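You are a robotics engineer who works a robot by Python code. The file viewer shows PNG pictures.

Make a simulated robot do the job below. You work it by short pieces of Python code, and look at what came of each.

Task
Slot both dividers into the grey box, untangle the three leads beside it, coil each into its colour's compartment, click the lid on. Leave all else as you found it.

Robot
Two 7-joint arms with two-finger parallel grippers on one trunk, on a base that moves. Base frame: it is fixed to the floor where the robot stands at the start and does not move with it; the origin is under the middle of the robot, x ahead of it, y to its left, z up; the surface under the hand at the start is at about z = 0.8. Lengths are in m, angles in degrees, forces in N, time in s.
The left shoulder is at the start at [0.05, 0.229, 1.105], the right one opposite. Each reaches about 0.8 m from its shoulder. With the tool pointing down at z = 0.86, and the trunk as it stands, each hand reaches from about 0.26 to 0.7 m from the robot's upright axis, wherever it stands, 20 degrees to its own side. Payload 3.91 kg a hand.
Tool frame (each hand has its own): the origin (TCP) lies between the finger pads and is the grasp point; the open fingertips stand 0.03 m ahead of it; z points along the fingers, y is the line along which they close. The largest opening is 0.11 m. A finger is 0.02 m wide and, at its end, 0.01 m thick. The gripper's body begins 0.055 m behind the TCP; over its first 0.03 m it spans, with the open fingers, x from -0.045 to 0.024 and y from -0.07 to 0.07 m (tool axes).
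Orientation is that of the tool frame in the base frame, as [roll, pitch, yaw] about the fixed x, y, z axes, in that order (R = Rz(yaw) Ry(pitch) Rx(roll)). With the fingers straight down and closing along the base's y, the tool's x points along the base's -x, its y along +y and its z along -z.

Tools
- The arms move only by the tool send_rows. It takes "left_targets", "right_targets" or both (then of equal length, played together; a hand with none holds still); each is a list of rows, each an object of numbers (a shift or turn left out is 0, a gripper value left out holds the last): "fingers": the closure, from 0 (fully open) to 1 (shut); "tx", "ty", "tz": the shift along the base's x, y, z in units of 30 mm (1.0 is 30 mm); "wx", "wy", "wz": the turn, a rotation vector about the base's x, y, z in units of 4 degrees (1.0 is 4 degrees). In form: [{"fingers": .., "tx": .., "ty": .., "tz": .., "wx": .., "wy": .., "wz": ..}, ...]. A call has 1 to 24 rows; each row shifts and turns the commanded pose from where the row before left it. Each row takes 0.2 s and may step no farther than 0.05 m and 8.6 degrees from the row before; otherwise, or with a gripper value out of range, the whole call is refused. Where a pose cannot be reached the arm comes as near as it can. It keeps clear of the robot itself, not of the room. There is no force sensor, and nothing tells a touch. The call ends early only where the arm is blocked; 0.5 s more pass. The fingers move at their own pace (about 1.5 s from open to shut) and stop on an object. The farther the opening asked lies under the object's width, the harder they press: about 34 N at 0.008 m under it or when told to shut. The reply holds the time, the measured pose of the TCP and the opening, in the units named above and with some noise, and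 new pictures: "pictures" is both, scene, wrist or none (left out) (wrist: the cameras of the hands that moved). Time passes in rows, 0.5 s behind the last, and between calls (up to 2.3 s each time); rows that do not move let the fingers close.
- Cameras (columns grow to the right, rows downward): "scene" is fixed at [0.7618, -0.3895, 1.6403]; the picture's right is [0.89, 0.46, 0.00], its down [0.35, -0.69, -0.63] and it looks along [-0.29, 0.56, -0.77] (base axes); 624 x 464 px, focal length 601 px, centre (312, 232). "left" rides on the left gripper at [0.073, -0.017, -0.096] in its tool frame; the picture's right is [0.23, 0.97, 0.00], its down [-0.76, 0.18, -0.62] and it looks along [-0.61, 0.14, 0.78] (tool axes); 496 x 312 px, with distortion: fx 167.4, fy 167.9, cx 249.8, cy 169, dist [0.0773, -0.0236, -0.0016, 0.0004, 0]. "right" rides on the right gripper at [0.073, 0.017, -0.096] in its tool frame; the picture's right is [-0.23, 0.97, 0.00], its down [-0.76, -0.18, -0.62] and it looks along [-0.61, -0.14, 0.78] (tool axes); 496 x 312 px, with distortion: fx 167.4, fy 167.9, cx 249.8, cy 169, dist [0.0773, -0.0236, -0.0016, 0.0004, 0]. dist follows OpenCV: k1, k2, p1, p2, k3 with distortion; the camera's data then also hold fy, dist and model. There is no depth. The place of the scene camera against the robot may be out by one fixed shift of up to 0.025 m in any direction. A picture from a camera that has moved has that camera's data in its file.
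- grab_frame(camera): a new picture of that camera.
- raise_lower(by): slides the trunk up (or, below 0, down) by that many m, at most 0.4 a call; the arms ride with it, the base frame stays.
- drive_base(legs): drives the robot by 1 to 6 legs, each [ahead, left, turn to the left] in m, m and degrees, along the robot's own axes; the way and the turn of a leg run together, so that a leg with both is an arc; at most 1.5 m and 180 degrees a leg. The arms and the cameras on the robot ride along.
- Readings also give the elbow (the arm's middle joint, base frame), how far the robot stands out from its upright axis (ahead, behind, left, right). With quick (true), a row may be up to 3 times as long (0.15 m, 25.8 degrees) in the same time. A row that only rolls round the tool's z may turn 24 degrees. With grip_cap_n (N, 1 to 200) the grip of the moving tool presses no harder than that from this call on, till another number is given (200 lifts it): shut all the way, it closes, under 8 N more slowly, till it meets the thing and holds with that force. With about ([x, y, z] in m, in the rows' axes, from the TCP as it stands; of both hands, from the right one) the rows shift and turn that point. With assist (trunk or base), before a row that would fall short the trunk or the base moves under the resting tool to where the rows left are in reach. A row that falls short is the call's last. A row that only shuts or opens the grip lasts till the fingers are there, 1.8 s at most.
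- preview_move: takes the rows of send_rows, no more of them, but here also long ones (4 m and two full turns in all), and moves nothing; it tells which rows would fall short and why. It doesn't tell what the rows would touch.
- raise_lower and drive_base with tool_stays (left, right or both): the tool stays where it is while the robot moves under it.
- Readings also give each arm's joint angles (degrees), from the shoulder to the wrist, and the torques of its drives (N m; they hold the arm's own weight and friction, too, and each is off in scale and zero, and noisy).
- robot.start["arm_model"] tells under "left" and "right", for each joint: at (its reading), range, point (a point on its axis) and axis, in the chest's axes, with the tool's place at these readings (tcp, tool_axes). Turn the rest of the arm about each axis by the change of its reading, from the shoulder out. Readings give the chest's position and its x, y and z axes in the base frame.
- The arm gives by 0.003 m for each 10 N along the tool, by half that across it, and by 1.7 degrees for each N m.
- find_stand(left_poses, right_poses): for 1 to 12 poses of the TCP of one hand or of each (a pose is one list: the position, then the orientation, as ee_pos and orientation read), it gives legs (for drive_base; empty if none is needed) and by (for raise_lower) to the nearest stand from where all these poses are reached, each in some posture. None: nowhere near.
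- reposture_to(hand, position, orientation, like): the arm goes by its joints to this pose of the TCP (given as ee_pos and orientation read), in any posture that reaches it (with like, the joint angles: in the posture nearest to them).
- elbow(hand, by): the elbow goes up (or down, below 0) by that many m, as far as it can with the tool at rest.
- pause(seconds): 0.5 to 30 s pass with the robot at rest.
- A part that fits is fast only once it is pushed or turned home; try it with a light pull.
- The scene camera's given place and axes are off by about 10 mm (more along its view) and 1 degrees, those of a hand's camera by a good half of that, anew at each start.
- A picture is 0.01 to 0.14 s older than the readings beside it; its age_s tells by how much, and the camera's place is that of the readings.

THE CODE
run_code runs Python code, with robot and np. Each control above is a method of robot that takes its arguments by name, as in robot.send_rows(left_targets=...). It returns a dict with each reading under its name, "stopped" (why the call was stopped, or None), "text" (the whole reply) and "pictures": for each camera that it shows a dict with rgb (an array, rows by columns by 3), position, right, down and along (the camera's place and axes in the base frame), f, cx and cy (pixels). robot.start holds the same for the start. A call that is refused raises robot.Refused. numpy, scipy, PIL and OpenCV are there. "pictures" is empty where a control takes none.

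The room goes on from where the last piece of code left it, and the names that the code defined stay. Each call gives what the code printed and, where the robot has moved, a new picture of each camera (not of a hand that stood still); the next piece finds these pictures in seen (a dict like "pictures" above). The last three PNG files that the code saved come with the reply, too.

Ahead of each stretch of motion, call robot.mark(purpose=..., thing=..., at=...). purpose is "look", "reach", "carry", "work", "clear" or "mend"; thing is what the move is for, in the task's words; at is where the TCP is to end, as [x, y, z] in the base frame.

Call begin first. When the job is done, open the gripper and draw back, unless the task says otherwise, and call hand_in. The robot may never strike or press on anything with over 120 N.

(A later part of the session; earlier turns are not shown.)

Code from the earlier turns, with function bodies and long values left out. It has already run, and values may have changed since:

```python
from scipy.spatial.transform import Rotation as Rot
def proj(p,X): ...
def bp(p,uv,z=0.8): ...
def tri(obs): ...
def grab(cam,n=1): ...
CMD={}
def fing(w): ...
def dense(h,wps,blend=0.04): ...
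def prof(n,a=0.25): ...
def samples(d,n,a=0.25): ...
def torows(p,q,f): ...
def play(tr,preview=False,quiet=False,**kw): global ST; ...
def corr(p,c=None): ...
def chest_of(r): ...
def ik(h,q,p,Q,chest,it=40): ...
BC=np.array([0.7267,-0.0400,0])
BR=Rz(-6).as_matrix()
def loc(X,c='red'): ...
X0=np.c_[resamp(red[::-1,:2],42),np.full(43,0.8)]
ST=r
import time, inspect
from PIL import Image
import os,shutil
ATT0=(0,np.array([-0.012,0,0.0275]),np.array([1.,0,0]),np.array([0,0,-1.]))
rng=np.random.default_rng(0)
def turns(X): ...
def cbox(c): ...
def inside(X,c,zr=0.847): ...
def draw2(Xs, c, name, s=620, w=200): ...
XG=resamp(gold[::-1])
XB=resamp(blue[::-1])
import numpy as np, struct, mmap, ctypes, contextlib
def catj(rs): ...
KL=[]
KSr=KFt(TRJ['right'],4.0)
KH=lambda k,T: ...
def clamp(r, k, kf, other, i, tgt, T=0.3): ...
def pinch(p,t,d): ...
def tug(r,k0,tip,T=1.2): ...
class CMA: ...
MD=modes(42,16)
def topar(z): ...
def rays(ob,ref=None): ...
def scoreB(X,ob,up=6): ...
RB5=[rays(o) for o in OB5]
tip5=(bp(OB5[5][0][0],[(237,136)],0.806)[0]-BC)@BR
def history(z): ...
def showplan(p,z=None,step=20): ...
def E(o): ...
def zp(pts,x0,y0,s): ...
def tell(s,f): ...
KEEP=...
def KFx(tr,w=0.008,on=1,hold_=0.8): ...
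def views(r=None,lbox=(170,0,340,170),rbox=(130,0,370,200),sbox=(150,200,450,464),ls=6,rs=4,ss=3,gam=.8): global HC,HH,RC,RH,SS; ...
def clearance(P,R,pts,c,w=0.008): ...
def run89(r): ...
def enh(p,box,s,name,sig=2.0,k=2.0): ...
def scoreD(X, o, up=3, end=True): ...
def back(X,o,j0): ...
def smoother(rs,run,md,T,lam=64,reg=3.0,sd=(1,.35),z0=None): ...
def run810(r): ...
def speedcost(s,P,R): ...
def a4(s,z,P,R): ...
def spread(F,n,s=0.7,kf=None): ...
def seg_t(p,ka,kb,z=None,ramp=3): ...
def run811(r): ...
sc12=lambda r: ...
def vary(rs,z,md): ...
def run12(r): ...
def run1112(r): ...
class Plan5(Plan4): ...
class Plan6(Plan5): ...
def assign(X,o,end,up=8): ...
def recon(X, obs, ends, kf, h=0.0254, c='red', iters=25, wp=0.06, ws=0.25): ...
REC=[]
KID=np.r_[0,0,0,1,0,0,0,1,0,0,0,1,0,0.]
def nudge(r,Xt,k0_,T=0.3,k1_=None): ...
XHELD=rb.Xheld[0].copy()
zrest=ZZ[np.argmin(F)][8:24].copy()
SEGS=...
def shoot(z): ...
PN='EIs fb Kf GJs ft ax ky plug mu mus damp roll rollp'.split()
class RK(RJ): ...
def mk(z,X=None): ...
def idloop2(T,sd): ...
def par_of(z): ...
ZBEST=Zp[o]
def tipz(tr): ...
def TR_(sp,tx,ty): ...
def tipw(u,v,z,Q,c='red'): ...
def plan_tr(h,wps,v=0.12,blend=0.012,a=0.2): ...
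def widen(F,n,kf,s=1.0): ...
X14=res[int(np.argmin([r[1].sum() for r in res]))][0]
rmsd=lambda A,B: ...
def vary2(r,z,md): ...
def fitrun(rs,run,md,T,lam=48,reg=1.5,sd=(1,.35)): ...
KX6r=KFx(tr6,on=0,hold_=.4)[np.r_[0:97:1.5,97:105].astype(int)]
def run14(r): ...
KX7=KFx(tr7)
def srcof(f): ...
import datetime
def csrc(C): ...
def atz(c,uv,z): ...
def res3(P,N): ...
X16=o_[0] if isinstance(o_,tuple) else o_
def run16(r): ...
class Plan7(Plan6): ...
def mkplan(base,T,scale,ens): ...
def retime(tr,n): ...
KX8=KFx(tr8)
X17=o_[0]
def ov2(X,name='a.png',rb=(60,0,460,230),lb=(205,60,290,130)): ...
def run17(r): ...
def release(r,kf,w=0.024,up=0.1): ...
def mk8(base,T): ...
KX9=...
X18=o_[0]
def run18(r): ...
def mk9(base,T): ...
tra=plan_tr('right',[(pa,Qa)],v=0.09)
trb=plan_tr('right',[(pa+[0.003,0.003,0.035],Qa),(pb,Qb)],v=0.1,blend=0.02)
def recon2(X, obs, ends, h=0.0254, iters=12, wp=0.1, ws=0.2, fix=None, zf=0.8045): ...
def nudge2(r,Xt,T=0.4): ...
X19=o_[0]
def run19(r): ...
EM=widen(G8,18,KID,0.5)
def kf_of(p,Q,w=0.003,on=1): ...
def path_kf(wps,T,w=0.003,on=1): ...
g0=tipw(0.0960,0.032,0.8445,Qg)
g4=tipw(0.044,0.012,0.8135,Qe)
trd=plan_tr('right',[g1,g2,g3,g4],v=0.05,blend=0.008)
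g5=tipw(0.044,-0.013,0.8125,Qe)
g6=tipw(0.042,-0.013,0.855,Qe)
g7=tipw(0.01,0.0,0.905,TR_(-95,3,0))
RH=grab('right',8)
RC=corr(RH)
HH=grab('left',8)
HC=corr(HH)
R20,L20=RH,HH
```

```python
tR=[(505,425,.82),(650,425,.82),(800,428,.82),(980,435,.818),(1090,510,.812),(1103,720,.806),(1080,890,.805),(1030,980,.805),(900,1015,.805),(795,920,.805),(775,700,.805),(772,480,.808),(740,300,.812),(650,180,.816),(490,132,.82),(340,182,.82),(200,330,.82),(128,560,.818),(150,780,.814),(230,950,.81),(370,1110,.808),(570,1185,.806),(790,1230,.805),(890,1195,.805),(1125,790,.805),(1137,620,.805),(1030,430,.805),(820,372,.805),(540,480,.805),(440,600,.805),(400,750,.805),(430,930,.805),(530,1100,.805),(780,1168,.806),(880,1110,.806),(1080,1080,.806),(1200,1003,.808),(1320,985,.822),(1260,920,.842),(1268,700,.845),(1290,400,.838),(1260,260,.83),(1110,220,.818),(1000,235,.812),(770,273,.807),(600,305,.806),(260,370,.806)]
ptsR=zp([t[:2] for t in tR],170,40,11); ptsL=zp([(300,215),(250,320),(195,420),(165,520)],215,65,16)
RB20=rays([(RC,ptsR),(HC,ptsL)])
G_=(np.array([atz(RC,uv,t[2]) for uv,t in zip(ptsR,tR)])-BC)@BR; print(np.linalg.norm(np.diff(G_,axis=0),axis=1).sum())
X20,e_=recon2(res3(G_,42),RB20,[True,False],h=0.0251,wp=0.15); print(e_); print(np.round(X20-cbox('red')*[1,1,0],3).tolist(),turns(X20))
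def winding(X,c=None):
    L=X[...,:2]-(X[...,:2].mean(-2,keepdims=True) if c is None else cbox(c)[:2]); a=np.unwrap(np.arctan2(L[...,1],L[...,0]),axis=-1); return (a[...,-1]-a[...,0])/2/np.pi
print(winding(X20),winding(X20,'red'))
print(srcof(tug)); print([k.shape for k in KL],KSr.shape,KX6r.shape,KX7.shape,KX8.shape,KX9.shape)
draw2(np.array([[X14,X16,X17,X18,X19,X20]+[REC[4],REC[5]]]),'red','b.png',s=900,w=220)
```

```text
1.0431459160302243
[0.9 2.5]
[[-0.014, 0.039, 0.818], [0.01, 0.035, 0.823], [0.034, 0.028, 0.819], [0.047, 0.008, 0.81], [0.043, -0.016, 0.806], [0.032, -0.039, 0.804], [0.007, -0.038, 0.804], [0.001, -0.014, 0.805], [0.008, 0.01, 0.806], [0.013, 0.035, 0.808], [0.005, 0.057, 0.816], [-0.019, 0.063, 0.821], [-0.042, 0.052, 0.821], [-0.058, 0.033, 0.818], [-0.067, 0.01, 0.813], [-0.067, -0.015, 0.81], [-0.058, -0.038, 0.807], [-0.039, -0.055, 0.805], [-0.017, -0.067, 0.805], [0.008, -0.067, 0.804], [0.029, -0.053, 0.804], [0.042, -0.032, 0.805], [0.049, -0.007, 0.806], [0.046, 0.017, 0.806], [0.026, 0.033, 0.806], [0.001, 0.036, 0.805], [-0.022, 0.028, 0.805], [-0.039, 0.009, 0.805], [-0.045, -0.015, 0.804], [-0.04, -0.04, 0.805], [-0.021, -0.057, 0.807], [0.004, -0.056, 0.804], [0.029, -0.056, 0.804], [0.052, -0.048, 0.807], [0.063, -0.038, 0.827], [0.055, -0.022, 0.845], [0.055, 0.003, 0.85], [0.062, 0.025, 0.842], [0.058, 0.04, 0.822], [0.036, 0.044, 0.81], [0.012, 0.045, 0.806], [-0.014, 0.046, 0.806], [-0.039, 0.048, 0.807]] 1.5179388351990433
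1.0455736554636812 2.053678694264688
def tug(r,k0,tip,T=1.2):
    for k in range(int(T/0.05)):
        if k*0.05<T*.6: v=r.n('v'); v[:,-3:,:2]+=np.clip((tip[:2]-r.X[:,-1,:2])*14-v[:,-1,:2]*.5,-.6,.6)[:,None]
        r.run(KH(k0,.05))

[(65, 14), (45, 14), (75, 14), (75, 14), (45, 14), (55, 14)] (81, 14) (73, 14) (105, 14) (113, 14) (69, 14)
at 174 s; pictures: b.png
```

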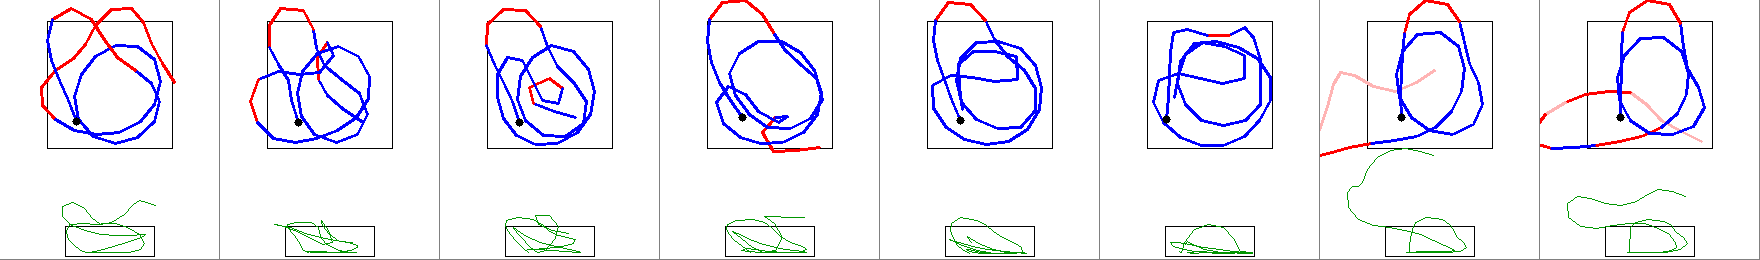

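```python
KXa=KFx(tra)
KREL=KH(KXa[-1],1.6); KREL[:,12]=np.interp(range(33),[0,6],[.008,.026]); KREL=np.vstack([KREL,KFx(trb,0.026,1,0.6)])
KT1=np.vstack([KFx(trd,0.003,1,0.4),path_kf([g4,g5],1.0)]); KT2=KH(KT1[-1],.6); KT2[:,12]=np.interp(range(13),[0,4],[.003,.012]); KT2=np.vstack([KT2,path_kf([g5,g6,g7],1.6,0.012),KH(kf_of(*g7,w=.012),.5)])
STG2=[(SEGS[j][0],REC[j],REC[j+1]) for j in range(5)]+[(KX6r,REC[5],X14),(KX7,X14,X16),(KX8,X16,X17),(KX9,X17,X18)]
def par2(z):
    e=lambda m,s,k:m*np.exp(s*z[:,k]); mu=np.clip(e(.65,.3,4),.2,2.5)
    return np.c_[np.minimum(e(.6e-3,.35,0),3e-3),e(.014,.3,1),np.clip(e(1.0e-2,.3,5),2e-3,1.05e-2),np.minimum(e(1.2e-3,.45,3),8e-3),e(.005,.8,6),AX_+0*mu,np.clip(e(80,.7,12),8,300),e(.6,.4,2),mu,np.clip(mu*e(1,.5,7),.1,3),np.clip(e(4,.5,8),.5,30),e(1,.8,9),e(1,.6,10)]
def shoot2(z,keep=False):
    r=RK((X0-BC)@BR,par2(z)).pin(0,ATT0); r.g('h')[:]=0.0254; r.n('O0')[:,:41,0]+=0.05*z[:,16:32]@MD; r.n('Oi')[:]=r.n('O0')*np.clip(1+.2*z[:,11],0,1.5)[:,None,None]
    r.n('off')[:,-2:]=(r.par[:,8]*(np.exp(.5*z[:,13])-1))[:,None]
    w=r.n('w'); w[:,:2]=0.0254+(r.par[:,7]*.15*np.exp(.5*z[:,14]))[:,None]; r.n('im')[:]=9.81/w
    lift=[];dr=[];pr=[];Xs=[]
    for j,(k,ob) in enumerate(zip(KL,RB5)):
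        r.run(k)
        if j==5: tug(r,k[-1],tip5,0.8)
        lift.append(scoreB(r.X,ob))
    nudge(r,XHELD,KSr[-1],.25); r.run(KH(KSr[-1],.3))
    for K,Xa,Xb in STG2:
        nudge(r,Xa,K[0],.15); r.run(KH(K[0],.6)); dr.append(rmsd(r.X,Xa)); r.run(K); pr.append(rmsd(r.X,Xb)); Xs.append(r.X)
    nudge(r,X18,KXa[0],.15); r.run(KH(KXa[0],.5)); dr.append(rmsd(r.X,X18)); r.run(KXa); r.free(0); r.run(KREL); pr.append(rmsd(r.X,X19)); Xs.append(r.X)
    nudge2(r,X19,.6); r.run(KH(KID,.7)); dr.append(rmsd(r.X,X19)); clamp(r,0,kf_of(*g0,on=0),KID,np.full(len(z),35),pinch); r.run(KT1); r.free(0); r.run(KT2); pr.append(rmsd(r.X,X20)); Xs.append(r.X)
    nudge2(r,X20,.4); r.run(KH(KID,.8)); dr.append(rmsd(r.X,X20)); r.Xs=np.array(Xs)
    return r,[np.nan_to_num(np.array(a).T,nan=200) for a in (lift,dr,pr)]
def fid(z,a,b,c): return np.log(a+3)@[1,1,1,.5,.2,1]*.5+np.log(b+4).sum(1)*.8+np.log(c+5).sum(1)*1.5+0.02*(z**2).sum(1)
def idloop3(es,pool,T,sd):
    t0=time.time()
    while time.time()-t0<T:
        es.sig*=np.interp(time.time()-t0,[0,T],sd)/es.sd.mean(); z=es.ask(); r,(a,b,c)=shoot2(z); f=fid(z,a,b,c); tell(es,f); o=np.argsort(f)[:8]; pool.append((f[o],z[o],r.pick(o)))
    j=o[0]; print(es.it,f[j].round(2),np.median(f).round(2),a[j].round(),b[j].round(),c[j].round(),'\n  med',np.median(b,0).round(),np.median(c,0).round(),'\n   ',dict(zip(PN,(par2(es.m[None])[0]*[1e3,1,1e3,1e3,1,1,1,1,1,1,1,1,1]).round(3).tolist())),es.m[11:16].round(1),es.m[16:].round(1))
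AX_=1; m0=np.zeros(32); m0[16:]=zrest*.5; ES1=CMA(m0,1,64); PL1=[]
idloop3(ES1,PL1,560,(1,.5))
```

```text
59 89.67 90.81 [ 7. 14. 48.  7. 32. 21.] [ 7. 13. 12.  5.  7.  8. 15.  7. 14.  7.  6.  6.] [37. 37. 25. 26. 28. 33. 26. 27. 22. 26. 21.] 
  med [ 7. 12. 11.  5.  8.  8. 15.  7. 13.  7.  6.  6.] [41. 59. 27. 24. 29. 33. 29. 31. 20. 27. 22.] 
    {'EIs': 0.409, 'fb': 0.011, 'Kf': 10.5, 'GJs': 1.123, 'ft': 0.011, 'ax': 1.0, 'ky': 193.287, 'plug': 0.654, 'mu': 0.388, 'mus': 0.678, 'damp': 8.742, 'roll': 1.201, 'rollp': 0.553} [ 2.9  1.3  1.  -0.5  0.3] [-0.4 -0.2  1.2  0.7 -0.1  1.7 -0.4  0.5 -0.9 -0.4 -0.6  0.4  0.  -2.2 -1.2  0.3]
at 174 s; pictures: none, as the robot has not moved
```

```python
def bestof(pool,n,last=12):
    f=np.concatenate([p[0] for p in pool[-last:]]); z=np.vstack([p[1] for p in pool[-last:]]); r=catj([p[2] for p in pool[-last:]]); o=np.argsort(f)[:n]; return r.pick(o),z[o]
EN,ZN=bestof(PL1,24,20); print(rmsd(EN.X,X20).round())
# the small plug, by two views
for a_,b_ in (((219,79),(250,107.3)),((229,79),(246,106.5)),((238.5,78.5),(242.8,106.3))):
    o_=tri([(RC,a_),(HC,b_)]); print(loc(o_[0]),o_[1])
for z_ in (.81,.815,.82,.825): P_=bp(RC,np.array([(216,79),(222.5,79),(235.3,78.5),(241.3,78.5),(229,74.7),(229,83)]),z_); print(z_,loc(P_)[[0,1,2,3]].tolist(),np.linalg.norm(P_[1]-P_[2]).round(4),np.linalg.norm(P_[4]-P_[5]).round(4))
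print(ST['right_joint angles'])
```

```text
[6. 6. 7. 6. 6. 6. 6. 6. 6. 6. 6. 7. 6. 6. 6. 6. 6. 6. 6. 7. 6. 7. 6. 7.]
[[-0.008  0.04   0.827]] [0.0015, 0.0015]
[[0.003 0.037 0.822]] [0.0021, 0.0021]
[[0.013 0.034 0.815]] [0.0015, 0.0015]
0.81 [[-0.015, 0.038, 0.81], [-0.008, 0.036, 0.81], [0.007, 0.033, 0.81], [0.014, 0.032, 0.81]] 0.0151 0.0085
0.815 [[-0.014, 0.039, 0.815], [-0.007, 0.037, 0.815], [0.008, 0.034, 0.815], [0.014, 0.033, 0.815]] 0.0147 0.0083
0.82 [[-0.013, 0.039, 0.82], [-0.006, 0.038, 0.82], [0.008, 0.035, 0.82], [0.014, 0.034, 0.82]] 0.0144 0.0081
0.825 [[-0.013, 0.04, 0.825], [-0.006, 0.039, 0.825], [0.008, 0.036, 0.825], [0.014, 0.034, 0.825]] 0.0141 0.0079
[88.9, 18.1, -118.9, 70.9, 96.3, -60.2, 141.4]
at 174 s; pictures: none, as the robot has not moved
```

```python
CHS=chest_of(ST); qR=np.array(ST['right_joint angles'])
Qf=TR_(163,0,0); f0=tipw(0.001,0.037,0.815,Qf)
qs=qR.copy(); qs[6]=-119; qf,ep,er=ik('right',qs,f0[0],Qf,CHS); print(qf.round(),ep,er)
EQ=EN.pick(np.arange(24)); kf0=kf_of(*f0,w=.008,on=0)
clamp(EQ,0,kf0,KID,np.zeros(24,int),(np.array([-0.012,0,0.025]),np.array([1.,0,0]),None)); EQ.run(KH(kf0,.3))
def mkF(base,T):
    p=Plan7(EQ,'red','right',qf,np.array(base,float),T,np.array([.03,.03,.03,8,14,10,20]),True); p.sched=[(3,14),(7,12)]; p.wi=0.3; p.keep=KEEP; p.other=None; p.wn=0.3; p.tmin=2.4; p.wtt=1.2; p.mask=np.ones(43); p.zend=0.88; return p
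J3,J5,J6=qf[[2,4,5]]
cand=[[[0.03,0.04,0.92,J3,J5,J6,-60],[0.06,0.0,0.95,J3,J5,J6,0],[0.04,-0.06,0.94,J3,J5,J6,60],[0.0,-0.06,0.9,J3,J5,J6,115],[-0.03,-0.03,0.86,J3,J5,J6,160]],
      [[0.0,0.03,0.95,J3,J5,J6,-60],[0.0,0.0,1.0,J3,J5,J6,0],[0.06,0.0,0.98,J3,J5,J6,60],[0.04,-0.06,0.92,J3,J5,J6,115],[-0.02,-0.04,0.86,J3,J5,J6,160]],
      [[0.05,0.0,0.89,J3,J5,J6,-60],[0.06,-0.06,0.89,J3,J5,J6,0],[0.02,-0.09,0.89,J3,J5,J6,60],[-0.03,-0.07,0.89,J3,J5,J6,115],[-0.03,-0.02,0.86,J3,J5,J6,160]]]
PS_=[mkF(b_,8.0) for b_ in cand]
for p in PS_:
    p.opt(150,lam=64,sub=2,sd=(1,.35)); showplan(p); print(winding(p.S[-1,0]).round(1))
draw2(np.array([p.S[-1,0][:9] for p in PS_]),'red','a.png',s=900,w=220)
```

```text
[  76.    7. -119.   52.   98.  -57. -122.] 4.417628182378059e-05 0.003990463406354988
it 58 med 1.23 | mean: 0.98 arm 0.24 [0 0 0 0 0 0 0 0 0 0 0 0 0 0 0 0] [2.1 2.1 2.1 2.1 2.1 2.1 2.1 2.1 2.1 2.1]
0 [0.001 0.037 0.845] [163.   0.   0.] [  76.    7. -119.   52.   98.  -57. -122.]
20 [ 0.054 -0.015  0.891] [147.  12.   2.] [  82.   17. -118.   60.   89.  -50. -104.]
40 [ 0.088 -0.057  0.95 ] [123.  24.   0.] [  89.   24. -120.   69.   78.  -45.  -73.]
60 [ 0.085 -0.05   0.954] [ 98.  28. -10.] [  91.   19. -124.   72.   68.  -53.  -35.]
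80 [ 0.064 -0.002  0.923] [ 73.  30. -13.] [  87.   12. -124.   72.   59.  -57.    2.]
100 [0.025 0.03  0.893] [44. 27. -8.] [  83.   11. -123.   75.   57.  -56.   35.]
120 [-0.006  0.01   0.893] [10. 20. -7.] [  84.   17. -121.   82.   63.  -57.   65.]
140 [ 0.008 -0.012  0.89 ] [-22.  19.  -9.] [  79.   20. -114.   78.   60.  -62.   90.]
160 [ 0.027 -0.035  0.878] [-43.  20. -14.] [  73.   20. -107.   72.   54.  -67.  105.]
clear 0.002 at 2 lim [0. 0. 0. 0. 0. 0. 0.]
[1.5 1.5 1.5 1.5 1.5 1.5 1.5 1.5 1.5 1.5 1.5 1.5 1.5 1.5 1.5 1.5 1.5 1.5 1.5 1.5 1.5 1.5 1.5 1.5]
it 61 med 1.23 | mean: 1.02 arm 0.22 [0 0 0 0 0 0 0 0 0 0 0 0 0 0 1 0] [2.1 2.  2.1 2.1 2.1 2.1 2.1 2.1 2.1 2.1]
0 [0.001 0.037 0.845] [163.   0.   0.] [  76.    7. -119.   52.   98.  -57. -122.]
20 [-0.002 -0.013  0.876] [143.  -3.   7.] [  78.   20. -112.   62.  100.  -59. -109.]
40 [-0.004 -0.053  0.933] [114.   0.  12.] [  81.   34. -105.   75.   97.  -60.  -82.]
60 [-0.001 -0.043  0.962] [86.  8. 10.] [  84.   36. -105.   85.   86.  -59.  -42.]
80 [ 0.006 -0.032  0.967] [58. 14.  8.] [  85.   35. -106.   87.   79.  -56.   -7.]
100 [ 0.023 -0.03   0.958] [30. 15.  5.] [  86.   30. -110.   82.   79.  -55.   22.]
120 [ 0.046 -0.027  0.945] [ 4. 15. -4.] [  89.   21. -118.   72.   81.  -57.   49.]
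140 [ 0.043 -0.029  0.904] [-23.  14. -17.] [  84.   11. -123.   63.   77.  -64.   79.]
160 [ 0.025 -0.03   0.868] [-41.  14. -27.] [  78.    5. -124.   57.   71.  -70.  101.]
clear 0.002 at 2 lim [0. 0. 0. 0. 0. 0. 0.]
[1.5 1.5 1.5 1.5 1.5 1.5 1.5 1.5 1.5 1.5 1.5 1.5 1.5 1.5 1.5 1.5 1.5 1.5 1.5 1.5 1.5 1.5 1.5 1.5]
it 65 med 1.19 | mean: 1.00 arm 0.22 [0 0 0 0 0 0 0 0 0 0 0 0 0 0 0 1] [2.1 2.1 2.1 2.1 2.1 2.1 2.1 2.1 2.1 2.1]
0 [0.001 0.037 0.845] [163.   0.   0.] [  76.    7. -119.   52.   98.  -57. -122.]
20 [0.026 0.009 0.872] [144.   2.   5.] [  78.   13. -116.   55.  100.  -55. -110.]
40 [ 0.038 -0.009  0.914] [116.   5.   8.] [  82.   20. -113.   62.   99.  -55.  -81.]
60 [0.006 0.003 0.938] [87.  5.  3.] [  88.   21. -116.   74.   93.  -58.  -39.]
80 [-0.035 -0.01   0.934] [59.  5. -2.] [  92.   23. -122.   85.   89.  -58.   -1.]
100 [-0.034 -0.035  0.917] [31. 10. -9.] [  93.   22. -128.   87.   80.  -58.   35.]
120 [ 0.023 -0.038  0.913] [  7.  25. -19.] [  90.   14. -131.   79.   64.  -61.   70.]
140 [ 0.04  -0.028  0.897] [-17.  28. -23.] [  83.   10. -127.   71.   56.  -66.   93.]
160 [ 0.027 -0.029  0.872] [-32.  24. -25.] [  78.   10. -121.   67.   56.  -70.  102.]
clear 0.002 at 2 lim [0. 0. 0. 0. 0. 0. 0.]
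[1.5 1.5 1.5 1.5 1.5 1.6 1.5 1.5 1.5 1.5 1.5 1.5 1.5 1.5 1.5 1.5 1.5 1.5 1.5 1.5 1.5 1.5 1.5 1.5]
at 174 s; pictures: a.png
```

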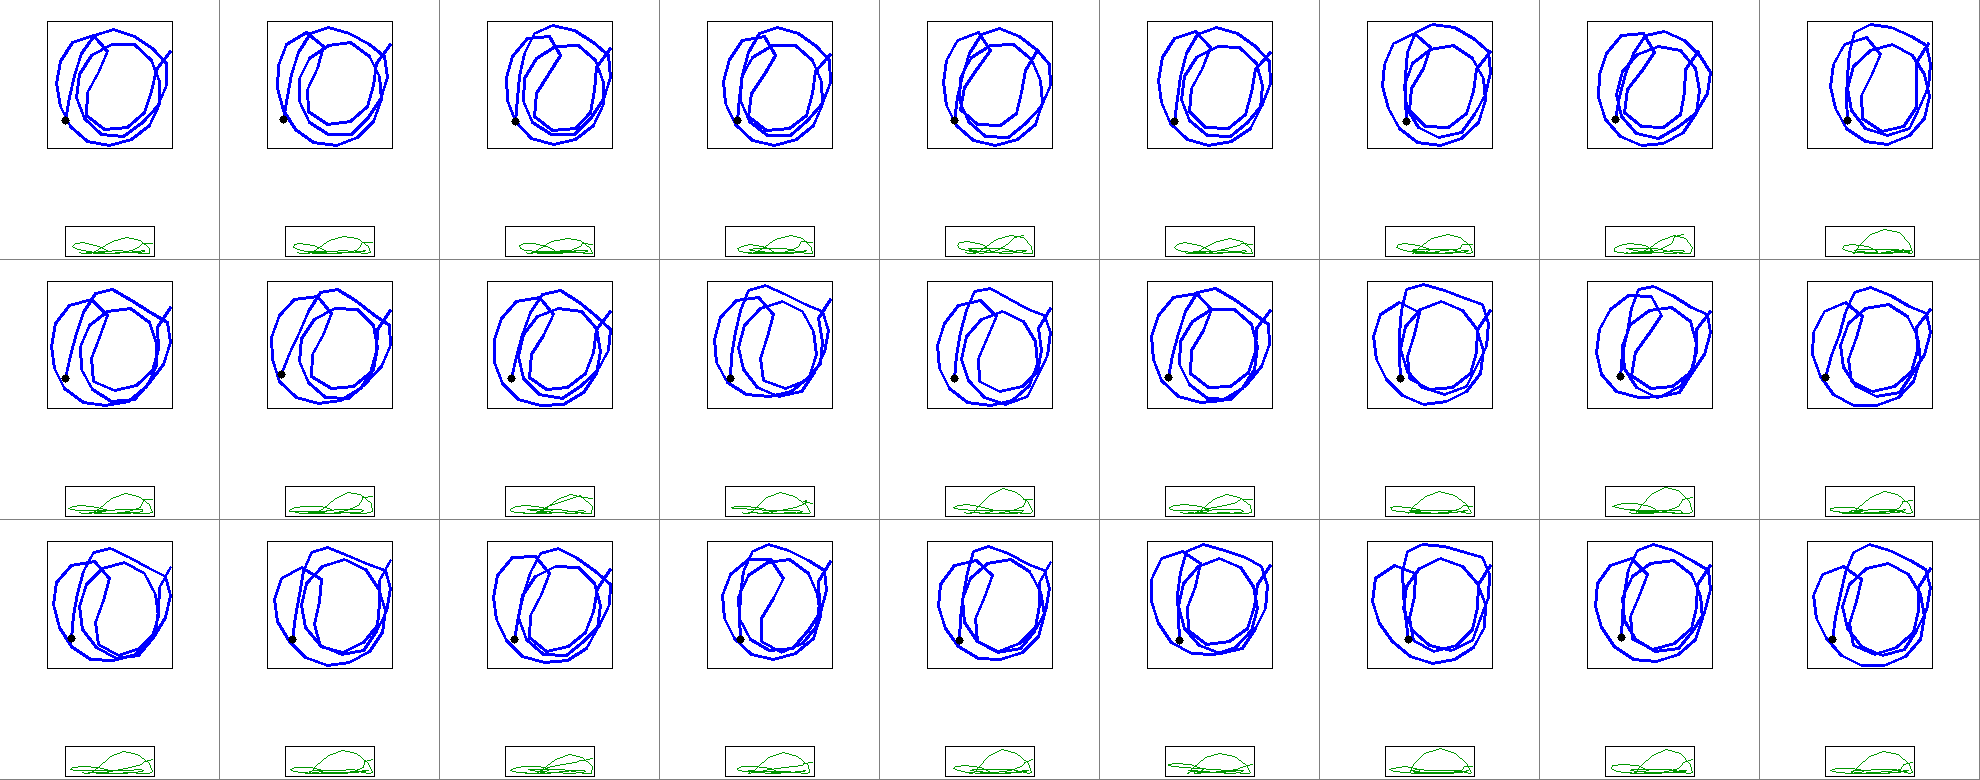

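```python
def wind2(X):
    # smooth measure: winding about a few points round the centroid
    c=X[...,:2].mean(-2,keepdims=True); o=0
    for d in ((0,0),(.012,0),(-.012,0),(0,.012),(0,-.012)):
        L=X[...,:2]-c-d; a=np.unwrap(np.arctan2(L[...,1],L[...,0]),axis=-1); o=o+(a[...,-1]-a[...,0])/2/np.pi
    return o/5
class Plan8(Plan7):
    ww=1.0; wmin=2.4
    def leadcost(s,S,r): return Plan7.leadcost(s,S,r)+s.ww*np.nan_to_num(np.clip(s.wmin-s.sgn*wind2(S[-1]),0,1.5),nan=1.5)
def mkF(base,T):
    p=Plan8(EQ,'red','right',qf,np.array(base,float),T,np.array([.03,.03,.03,8,14,10,20]),True); p.sched=[(3,14),(7,12)]; p.wi=0.3; p.keep=KEEP; p.other=None; p.wn=0.3; p.tmin=2.3; p.wtt=1.0; p.mask=np.ones(43); p.zend=0.88; return p
cand=[[[0.05,0.06,0.92,J3,J5,J6,-60],[0.11,0.0,0.95,J3,J5,J6,0],[0.08,-0.10,0.94,J3,J5,J6,60],[0.0,-0.10,0.9,J3,J5,J6,115],[-0.04,-0.03,0.86,J3,J5,J6,160]],
      [[0.0,0.03,0.95,J3,J5,J6,-60],[0.02,0.03,1.03,J3,J5,J6,0],[0.10,0.0,1.0,J3,J5,J6,60],[0.06,-0.10,0.92,J3,J5,J6,115],[-0.03,-0.04,0.86,J3,J5,J6,160]],
      [[0.06,0.0,0.89,J3,J5,J6,-80],[0.09,-0.08,0.89,J3,J5,J6,-30],[0.04,-0.13,0.89,J3,J5,J6,20],[-0.04,-0.09,0.89,J3,J5,J6,70],[-0.03,-0.02,0.86,J3,J5,J6,110]]]
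PS_=[mkF(b_,8.0) for b_ in cand]
for p in PS_:
    p.opt(150,lam=64,sub=2,sd=(1.1,.35)); showplan(p); print(winding(p.S[-1,0]).round(1))
draw2(np.array([p.S[-1,0][:9] for p in PS_]),'red','a.png',s=900,w=220)
```

```text
it 51 med 1.27 | mean: 0.91 arm 0.30 [0 0 1 0 1 1 0 1 0 0 1 0 0 0 1 0] [2.2 2.1 2.2 2.2 2.1 2.2 2.2 2.2 2.1 2.2]
0 [0.001 0.037 0.845] [163.   0.   0.] [  76.    7. -119.   52.   98.  -57. -122.]
20 [ 0.007 -0.009  0.865] [145.   6.  11.] [  79.   22. -117.   67.   97.  -45. -107.]
40 [ 0.028 -0.041  0.932] [112.  18.  23.] [  83.   37. -114.   81.   96.  -32.  -78.]
60 [ 0.081 -0.056  1.001] [78. 28. 22.] [  90.   38. -114.   79.   92.  -31.  -42.]
80 [ 0.107 -0.147  1.047] [48. 31.  6.] [  98.   41. -116.   77.   84.  -42.  -12.]
100 [ 0.067 -0.194  1.057] [19. 23. -6.] [ 104.   44. -121.   83.   82.  -56.   18.]
120 [-0.013 -0.118  1.018] [-10.   9.  -2.] [ 104.   40. -124.   93.   91.  -61.   56.]
140 [-0.043 -0.042  0.941] [-36.   4.   9.] [  92.   35. -121.   91.   94.  -50.   84.]
160 [-0.042  0.     0.879] [-54.   7.  19.] [  80.   31. -117.   84.   92.  -38.   99.]
clear 0.002 at 2 lim [0. 0. 0. 0. 0. 0. 0.]
[2.9 2.8 2.9 2.8 2.8 2.9 2.9 2.8 2.8 2.9 2.9 2.8 2.8 2.8 2.9 1.8 2.8 2.9 2.8 2.8 2.8 2.8 1.8 2.9]
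it 47 med 1.65 | mean: 1.35 arm 0.26 [0 0 0 0 1 0 0 1 1 0 1 0 0 0 1 1] [2.1 2.1 2.2 2.1 2.2 2.1 2.1 2.2 2.2 2.1]
0 [0.001 0.037 0.845] [163.   0.   0.] [  76.    7. -119.   52.   98.  -57. -122.]
20 [-0.005 -0.004  0.88 ] [140.   5.   1.] [  84.   18. -122.   71.   91.  -53.  -90.]
40 [-0.037 -0.018  0.936] [104.   9.   4.] [  93.   28. -124.   91.   86.  -50.  -44.]
60 [-0.046  0.008  0.974] [68.  8.  4.] [  98.   26. -123.   94.   89.  -53.   -5.]
80 [-0.011  0.029  0.978] [32. 13.  3.] [  96.   21. -120.   88.   85.  -55.   32.]
100 [0.034 0.009 0.978] [-1. 18.  3.] [  94.   22. -119.   80.   83.  -52.   60.]
120 [ 0.052 -0.033  0.988] [-31.  16.   6.] [  96.   26. -122.   77.   93.  -48.   77.]
140 [ 0.042 -0.018  0.927] [-61.  12.  10.] [  89.   23. -122.   70.   99.  -43.  101.]
160 [0.013 0.019 0.858] [-82.   8.  13.] [  79.   18. -121.   64.  100.  -40.  120.]
clear 0.002 at 2 lim [0. 0. 0. 0. 0. 0. 0.]
[2.4 2.4 2.4 2.4 2.4 2.4 2.4 2.5 2.4 2.4 2.4 2.4 2.4 2.4 2.5 2.4 2.3 2.4 2.4 2.4 2.4 2.4 1.5 2.5]
it 53 med 1.23 | mean: 0.77 arm 0.24 [0 0 0 0 1 0 0 1 0 0 1 0 0 0 0 0] [2.9 2.9 3.  2.9 3.  2.9 2.9 3.  2.9 2.9]
0 [0.001 0.037 0.845] [163.   0.   0.] [  76.    7. -119.   52.   98.  -57. -122.]
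20 [ 0.021 -0.     0.871] [144.   4.   1.] [  80.   14. -118.   59.   95.  -55. -104.]
40 [ 0.047 -0.061  0.919] [116.  11.   2.] [  85.   25. -117.   67.   91.  -53.  -77.]
60 [ 0.06  -0.124  0.96 ] [90. 15.  1.] [  90.   34. -117.   73.   88.  -52.  -54.]
80 [ 0.037 -0.16   0.95 ] [62. 10. -4.] [  92.   35. -122.   73.   91.  -56.  -28.]
100 [ 0.011 -0.124  0.927] [32.  6. -6.] [  93.   30. -128.   76.   93.  -56.    9.]
120 [-0.01  -0.023  0.917] [2. 9. 1.] [  93.   21. -130.   82.   90.  -48.   54.]
140 [-0.016  0.032  0.894] [-27.  10.   3.] [  87.   16. -125.   78.   86.  -48.   87.]
160 [-0.013  0.038  0.869] [-45.   8.   0.] [  81.   13. -120.   70.   84.  -53.  103.]
clear 0.002 at 2 lim [0. 0. 0. 0. 0. 0. 0.]
[3.1 3.1 3.1 3.1 3.1 3.1 3.1 3.1 3.1 3.1 3.1 3.1 3.1 2.4 3.2 3.1 3.1 3.1 3.1 3.1 3.1 3.1 3.1 3.1]
at 174 s; pictures: a.png
```

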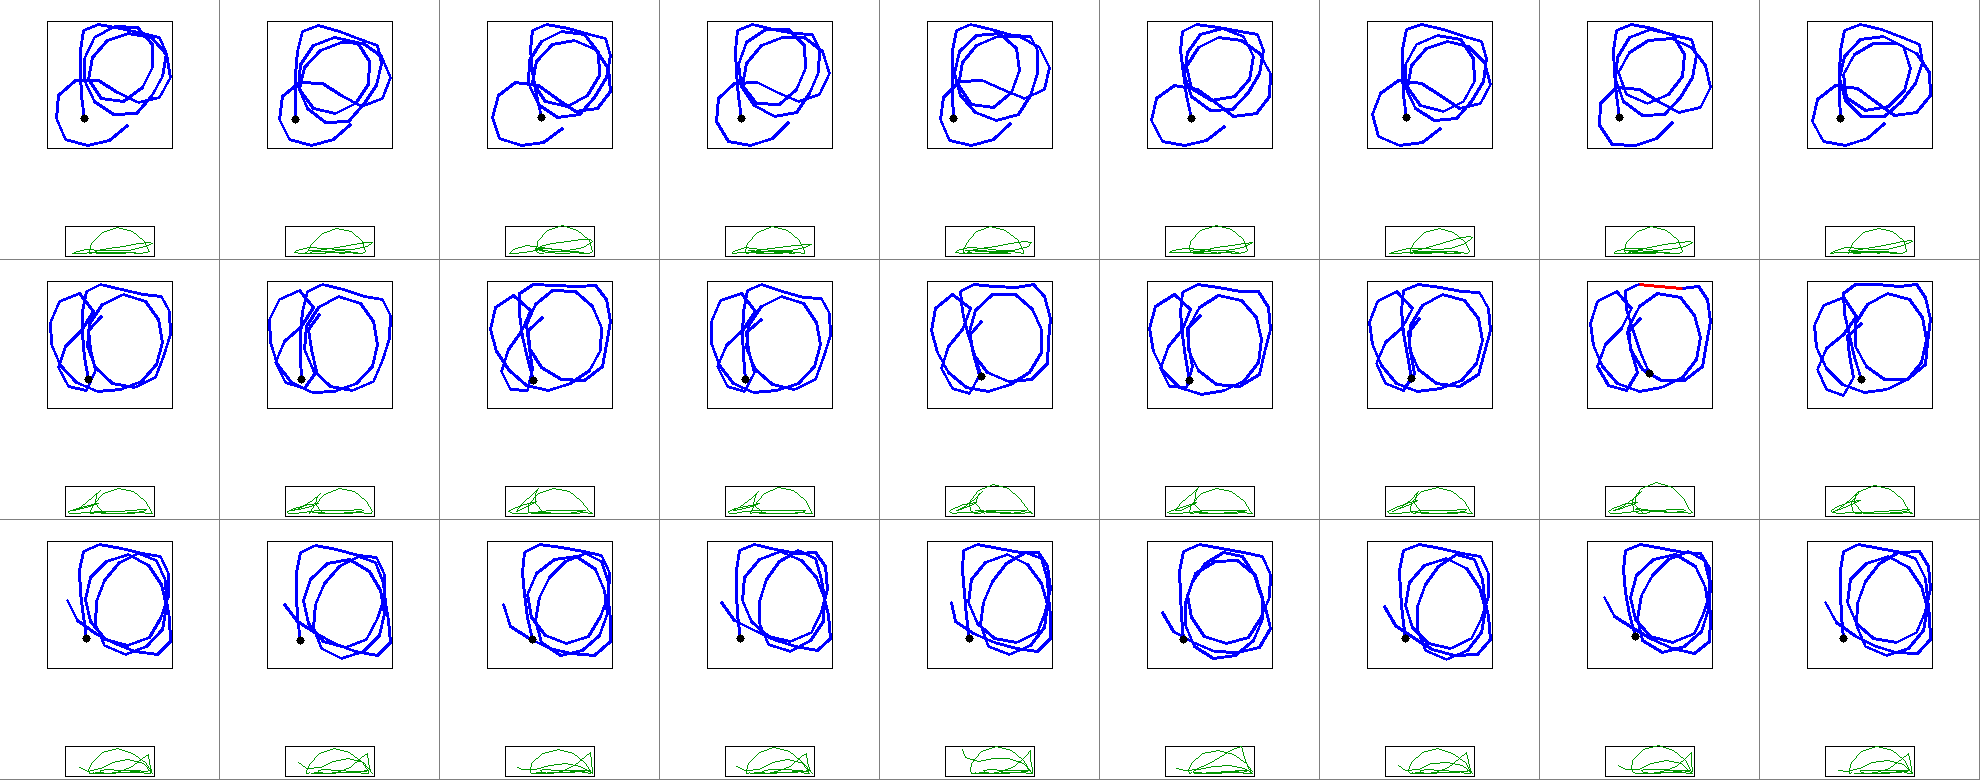

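```python
# second family: the models fitted to the last stages, carried through the tuck
E2=EM.pick(np.arange(18)); clamp(E2,0,kf_of(*g0,on=0),KID,np.full(18,35),pinch); E2.run(KT1); E2.free(0); E2.run(KT2); nudge2(E2,X20,.6); E2.run(KH(KID,1)); print(rmsd(E2.X,X20).round())
E1=widen(EN,30,KID,1.0); E1.n('off')[:,-2:]=(E1.par[:,8]*rng.uniform(0,1.2,30))[:,None]; E1.n('Oi')[:,:41,2]+=0.02*rng.standard_normal((30,1)); nudge2(E1,X20,.2); E1.run(KH(KID,1)); print(rmsd(E1.X,X20).round())
EQ=catj([E1,E2]); EQ=EQ.pick(np.where(rmsd(EQ.X,X20)<12)[0]); EQ=EQ.pick(rng.permutation(len(EQ.S))[:32]); n_=len(EQ.S); print(n_)
clamp(EQ,0,kf0,KID,np.zeros(n_,int),(np.array([-0.012,0,0.025]),np.array([1.,0,0]),None)); EQ.run(KH(kf0,.3))
for p in PS_:
    p.ens=EQ; f=p.cost(p.es.m[None]); X=p.S[-1,0]; print(f.round(2),(~inside(X,'red')).sum(1),turns(X).round(1),winding(X).round(1))
p=PS_[2]; p.opt(240,lam=64,sub=4,sd=(.6,.25)); showplan(p); X=p.S[-1,0]; print((~inside(X,'red')).sum(1),turns(X).round(1),winding(X).round(1))
draw2(np.array([X[:9],X[9:18],X[18:27]]),'red','a.png',s=900,w=220)
```

```text
[ 6.  7.  8.  7. 10.  9.  6.  7.  8.  8.  9.  9.  7.  7.  9.  7.  8.  9.]
[5. 6. 6. 5. 6. 7. 6. 6. 5. 7. 6. 6. 5. 6. 6. 5. 6. 6. 6. 6. 5. 7. 6. 6. 5. 6. 6. 6. 7. 7.]
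32
[1.47] [ 0  1  0  0  0  0  1  2  1  0  9  1  1  1  0  1  0 12  0  0  0  0  0  1  0  3  1  1  1  3  0  1] [2.1 2.2 2.1 2.  2.1 2.2 2.2 2.  2.2 2.1 2.1 2.1 2.  2.2 2.1 2.1 2.1 2.1 2.1 2.2 2.1 2.1 2.1 2.2 2.2 2.8 2.  2.2 2.1 2.1 2.1 2.1] [2.8 3.  2.7 1.6 2.8 2.9 2.8 1.7 2.9 2.8 1.8 2.8 1.7 2.9 2.8 2.8 2.8 1.8 2.8 2.9 1.8 2.8 1.7 1.9 2.9 2.  1.7 2.9 1.8 1.7 1.8 1.7]
[1.72] [0 5 0 1 0 0 0 1 1 0 2 0 1 0 0 0 1 1 0 5 0 0 1 5 0 0 4 0 0 0 1 6] [2.1 2.3 2.1 2.1 2.1 2.1 2.1 2.1 2.1 2.1 2.  2.1 2.  2.2 2.1 2.1 2.2 1.9 2.1 2.1 2.  2.1 2.1 2.  2.1 2.1 1.9 1.9 2.  2.  2.1 2.1] [2.4 1.7 2.4 1.4 2.4 2.4 2.4 2.4 2.5 2.4 1.5 2.4 2.3 2.4 2.4 2.4 2.4 2.2 2.4 2.5 2.3 2.4 2.3 2.4 2.4 2.4 1.4 2.3 2.3 2.3 2.5 2.4]
[1.39] [ 6  1  0  1  0  0  0  0  1  0  2  1  3  0  0  0  7  2  5  0  6  0  5  2  0  2  3  0  2  0 10  3] [2.9 3.  2.9 2.9 2.9 2.9 2.9 3.  2.  2.9 2.1 2.9 2.  3.  2.9 2.9 2.9 2.1 2.9 2.9 2.9 2.9 2.9 2.  2.9 3.  2.1 2.9 2.1 2.9 2.9 3. ] [3.1 2.1 3.1 3.1 3.1 3.2 3.1 3.2 2.  3.1 2.  3.1 2.  3.1 3.2 3.1 3.  2.  3.1 3.2 3.1 3.1 3.1 2.  3.2 2.2 2.  3.1 2.  3.1 3.1 2. ]
it 100 med 1.16 | mean: 0.88 arm 0.25 [0 0 0 1 0 0 0 0 1 0 1 0 1 1 0 1] [2.9 2.8 2.9 2.8 2.9 2.9 2.9 2.9 2.9 2.9]
0 [0.001 0.037 0.845] [163.   0.   0.] [  76.    7. -119.   52.   98.  -57. -122.]
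20 [ 0.059 -0.039  0.897] [149.   7.  -3.] [  81.   15. -117.   53.   94.  -58. -113.]
40 [ 0.089 -0.131  0.957] [123.  13.  -4.] [  87.   27. -114.   59.   90.  -59.  -93.]
60 [ 0.055 -0.17   0.96 ] [91. 11. -2.] [  88.   37. -112.   69.   89.  -59.  -63.]
80 [ 0.006 -0.189  0.924] [62.  7. -5.] [  88.   41. -119.   77.   86.  -57.  -28.]
100 [-0.01  -0.131  0.902] [36.  7. -5.] [  89.   34. -125.   81.   84.  -54.   10.]
120 [-0.015  0.018  0.913] [12.  9.  2.] [  88.   19. -122.   80.   86.  -52.   46.]
140 [-0.038  0.061  0.898] [-6.  6.  2.] [  89.   11. -126.   78.   92.  -50.   67.]
160 [-0.045  0.032  0.877] [-16.   3.  -1.] [  90.   10. -133.   77.   97.  -47.   75.]
clear 0.002 at 16 lim [0. 0. 0. 0. 0. 0. 0.]
[0 0 0 1 0 0 0 0 1 0 1 0 1 1 0 1 0 2 0 2 7 0 1 2 0 0 1 0 0 1 4 1] [2.9 2.8 2.9 2.8 2.9 2.9 2.9 2.9 2.9 2.9 2.9 2.9 2.9 2.9 2.9 2.9 2.9 2.9 2.9 2.9 2.9 2.9 2.9 2.9 2.8 2.8 2.9 2.9 2.9 2.9 2.9 2.9] [3.  3.  3.1 3.  3.1 3.1 3.1 3.1 3.  3.1 3.  3.  3.  3.1 3.1 3.1 3.  3.  3.1 3.1 3.1 3.1 3.  3.  3.1 3.1 3.  3.1 3.  3.  3.1 3. ]
at 174 s; pictures: a.png
```

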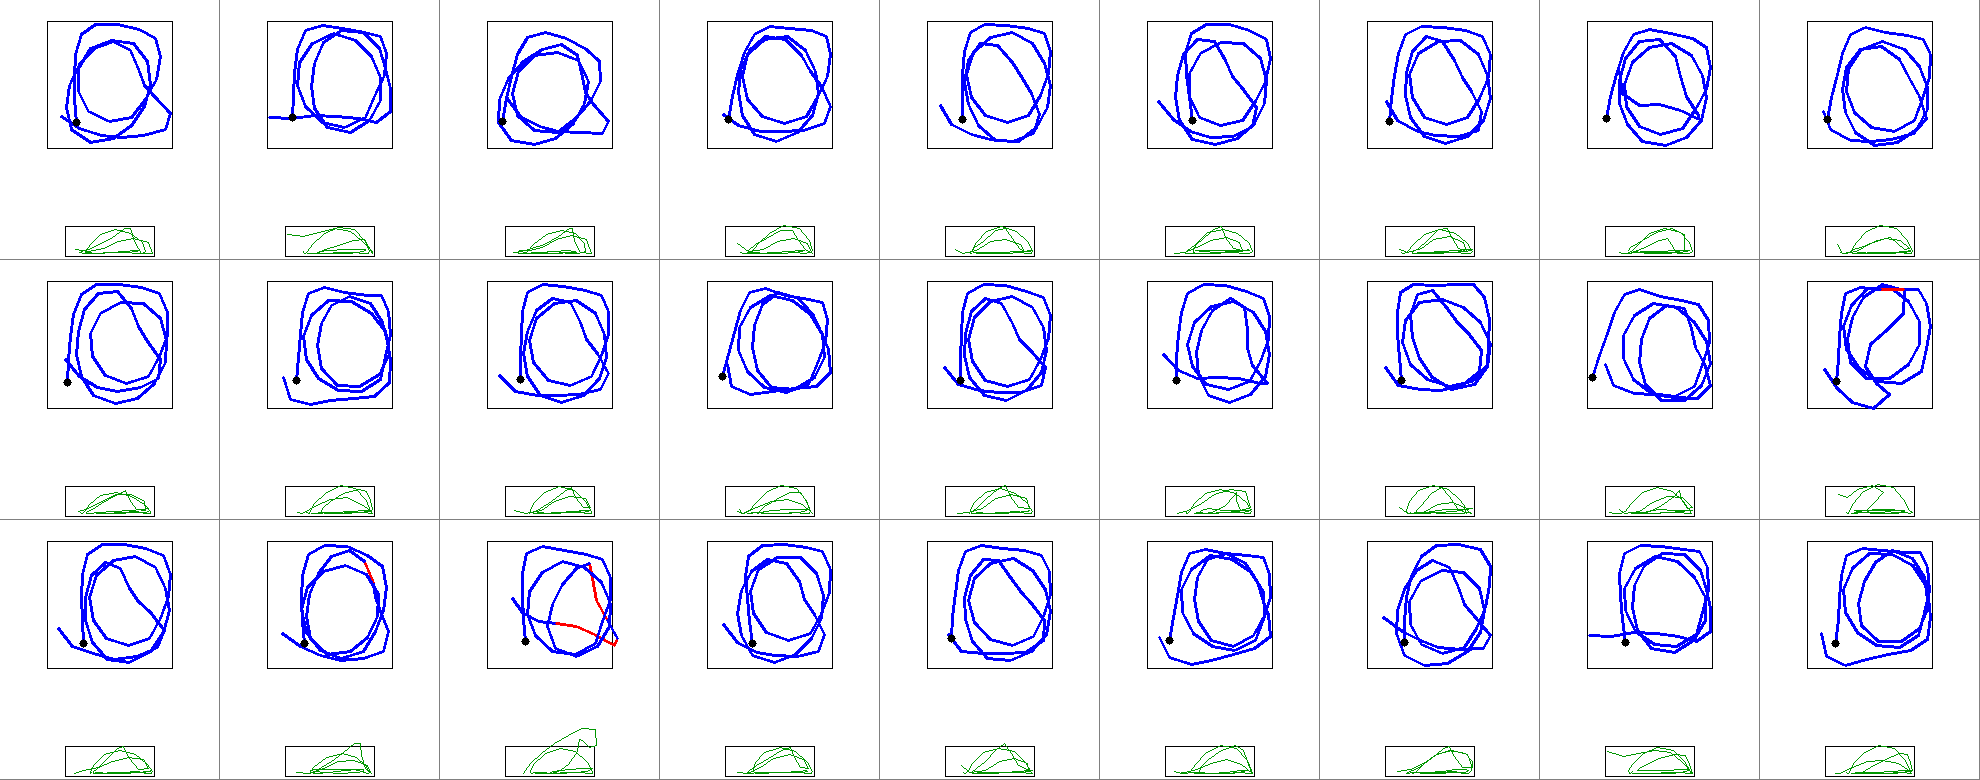

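```python
pJ=PS_[2]
def rolltr(h,deg,n,f=None):
    p,Q,f0=CMD[h]; u=prof(n,0.2); return np.tile(p,(n+1,1)),Q*Rot.from_rotvec(np.outer(u*np.radians(deg),[0,0,1])),np.full(n+1,f0)
def join(a,b): return np.vstack([a[0],b[0][1:]]),Rot.concatenate([a[1],b[1][1:]]),np.r_[a[2],b[2][1:]]
def chain(h,makers):
    sv=list(CMD[h]); tr=None
    for m in makers:
        t=m(); tr=t if tr is None else join(tr,t); CMD[h]=[t[0][-1].copy(),t[1][len(t[0])-1],float(t[2][-1])]
    CMD[h]=sv; return tr
fpre=tipw(0.001,0.037,0.852,Qf)
trf=chain('right',[lambda:rolltr('right',-212,12),lambda:samples(dense('right',[(fpre[0],Qf,fing(0.018))]),8,0.2)])
rows=torows(*trf); print(len(rows),[round(4*np.linalg.norm([a['wx'],a['wy'],a['wz']]),1) for a in rows])
r=robot.preview_move(right_targets=rows); print(r['text'])
if 'every row' in r['text']:
    robot.mark(purpose='reach',thing='red lead: its small plug, to finish the last turn',at=[float(a) for a in fpre[0]])
    r=play({'right':trf})
    views(lbox=(200,50,300,140),rbox=(130,40,370,200),sbox=(280,390,460,464),ls=8,rs=5,ss=6)
```

```text
20 [np.float64(4.6), np.float64(13.7), np.float64(21.9), np.float64(21.9), np.float64(21.9), np.float64(21.9), np.float64(21.9), np.float64(21.9), np.float64(21.9), np.float64(21.9), np.float64(13.7), np.float64(4.6), np.float64(2.2), np.float64(6.6), np.float64(7.1), np.float64(7.1), np.float64(7.1), np.float64(7.1), np.float64(6.6), np.float64(2.2)]
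every row is in reach
t 178.4 stopped None
right [0.7163, -0.1434, 0.8854] [179.9, -0.1, -17.2] open 0.018 err mm [-0.5  0.7  3.4] deg [-0.1 -0.1 -0.2]
   J [79.0, 10.7, -113.9, 59.4, 93.6, -62.3, -118.7] T [13.33, -1.5, 6.8, -2.26, -0.09, 0.14, 0.04] elb [0.511, -0.3163, 1.2149]
at 178 s; pictures: scene, right, a.png, b.png
```

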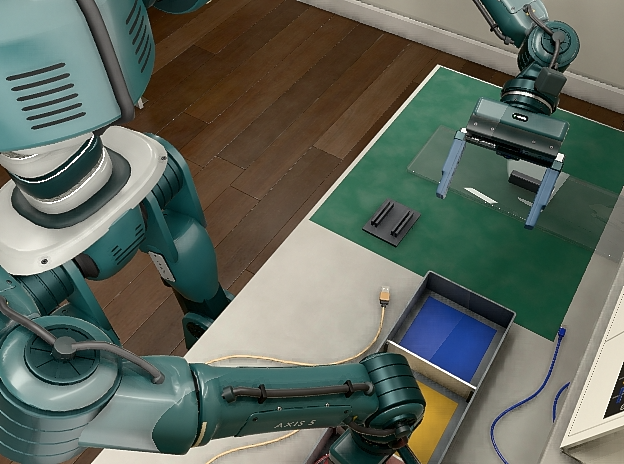

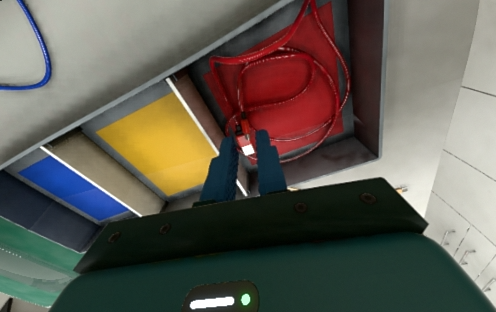

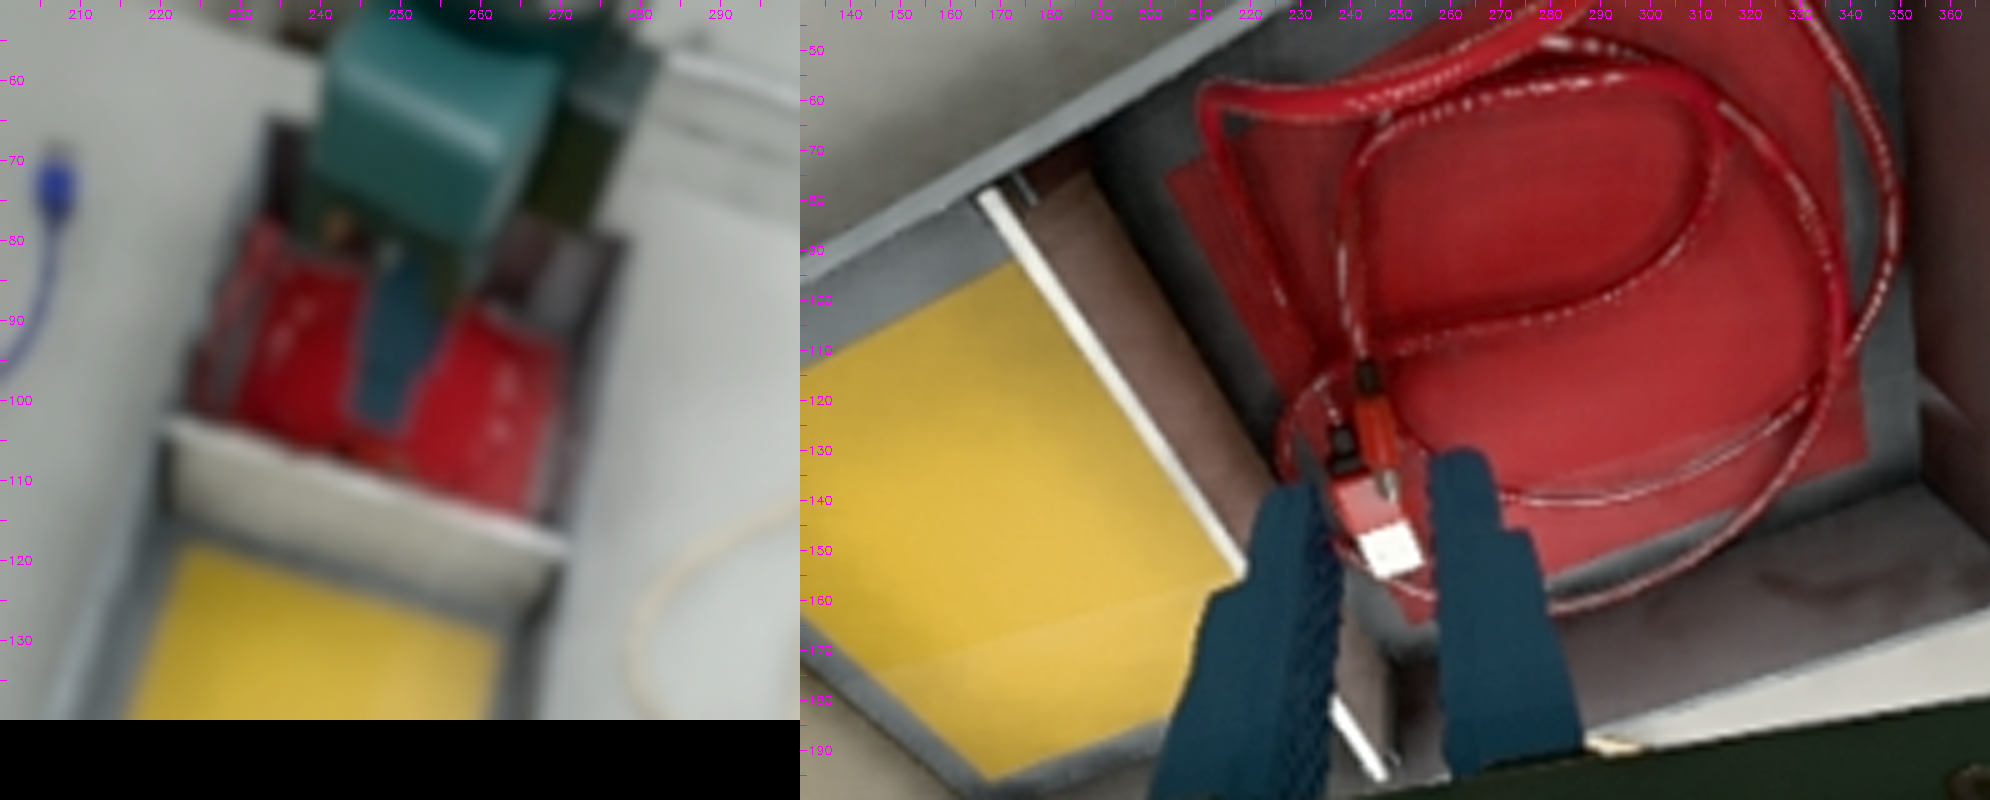

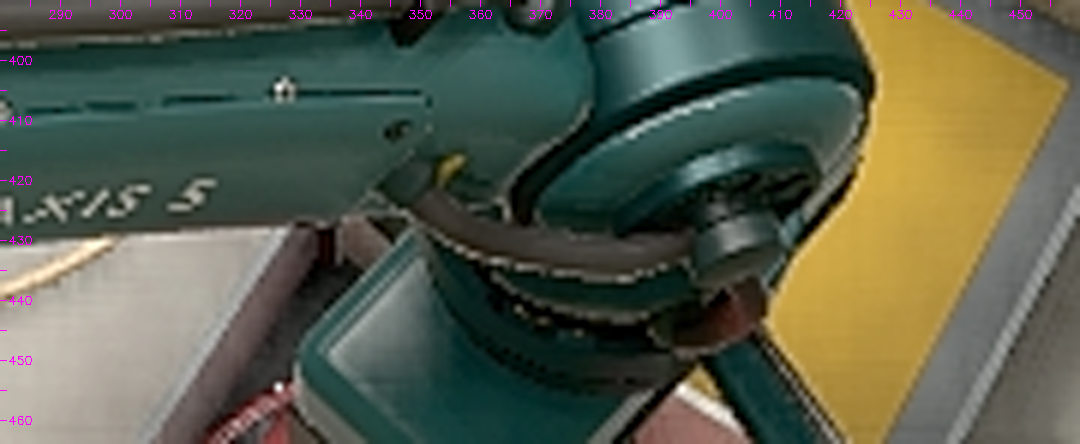

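```python
RC20=corr(R20)
for a_,b_ in (((219,79),(247.2,137)),((229,79),(245.3,126.5)),((238.5,78.5),(243.4,115.3)),((198.5,72.5),(248,150)),((224.5,68),(238.5,128))):
    o_=tri([(RC20,a_),(RC,b_)]); print(loc(o_[0]),o_[1])
for a_ in ((285,100),(285.5,112),(287,85)):
    for z_ in (.835,.84,.845,.85,.855): print(a_,z_,proj(RC,atz(RC20,a_,z_)[None]).round(1))
Image.fromarray(enh(RH,(190,0,370,170),8,None,1.2,1.0)).save('a.png')
```

```text
[[-0.009  0.039  0.824]] [0.0005, 0.0005]
[[0.001 0.037 0.822]] [0.0005, 0.0005]
[[0.011 0.034 0.818]] [0.0003, 0.0003]
[[-0.031  0.049  0.811]] [0.0006, 0.0006]
[[-0.001  0.046  0.811]] [0.0005, 0.0005]
(285, 100) 0.835 [[253.4  45.3]]
(285, 100) 0.84 [[251.9  48.8]]
(285, 100) 0.845 [[250.4  52.4]]
(285, 100) 0.85 [[248.8  56.2]]
(285, 100) 0.855 [[247.2  60.1]]
(285.5, 112) 0.835 [[272.3  35.1]]
(285.5, 112) 0.84 [[270.7  38.7]]
(285.5, 112) 0.845 [[269.1  42.5]]
(285.5, 112) 0.85 [[267.4  46.4]]
(285.5, 112) 0.855 [[265.7  50.6]]
(287, 85) 0.835 [[232.4  50.9]]
(287, 85) 0.84 [[231.   54.3]]
(287, 85) 0.845 [[229.6  57.8]]
(287, 85) 0.85 [[228.1  61.5]]
(287, 85) 0.855 [[226.5  65.4]]
at 178 s; pictures: a.png
```

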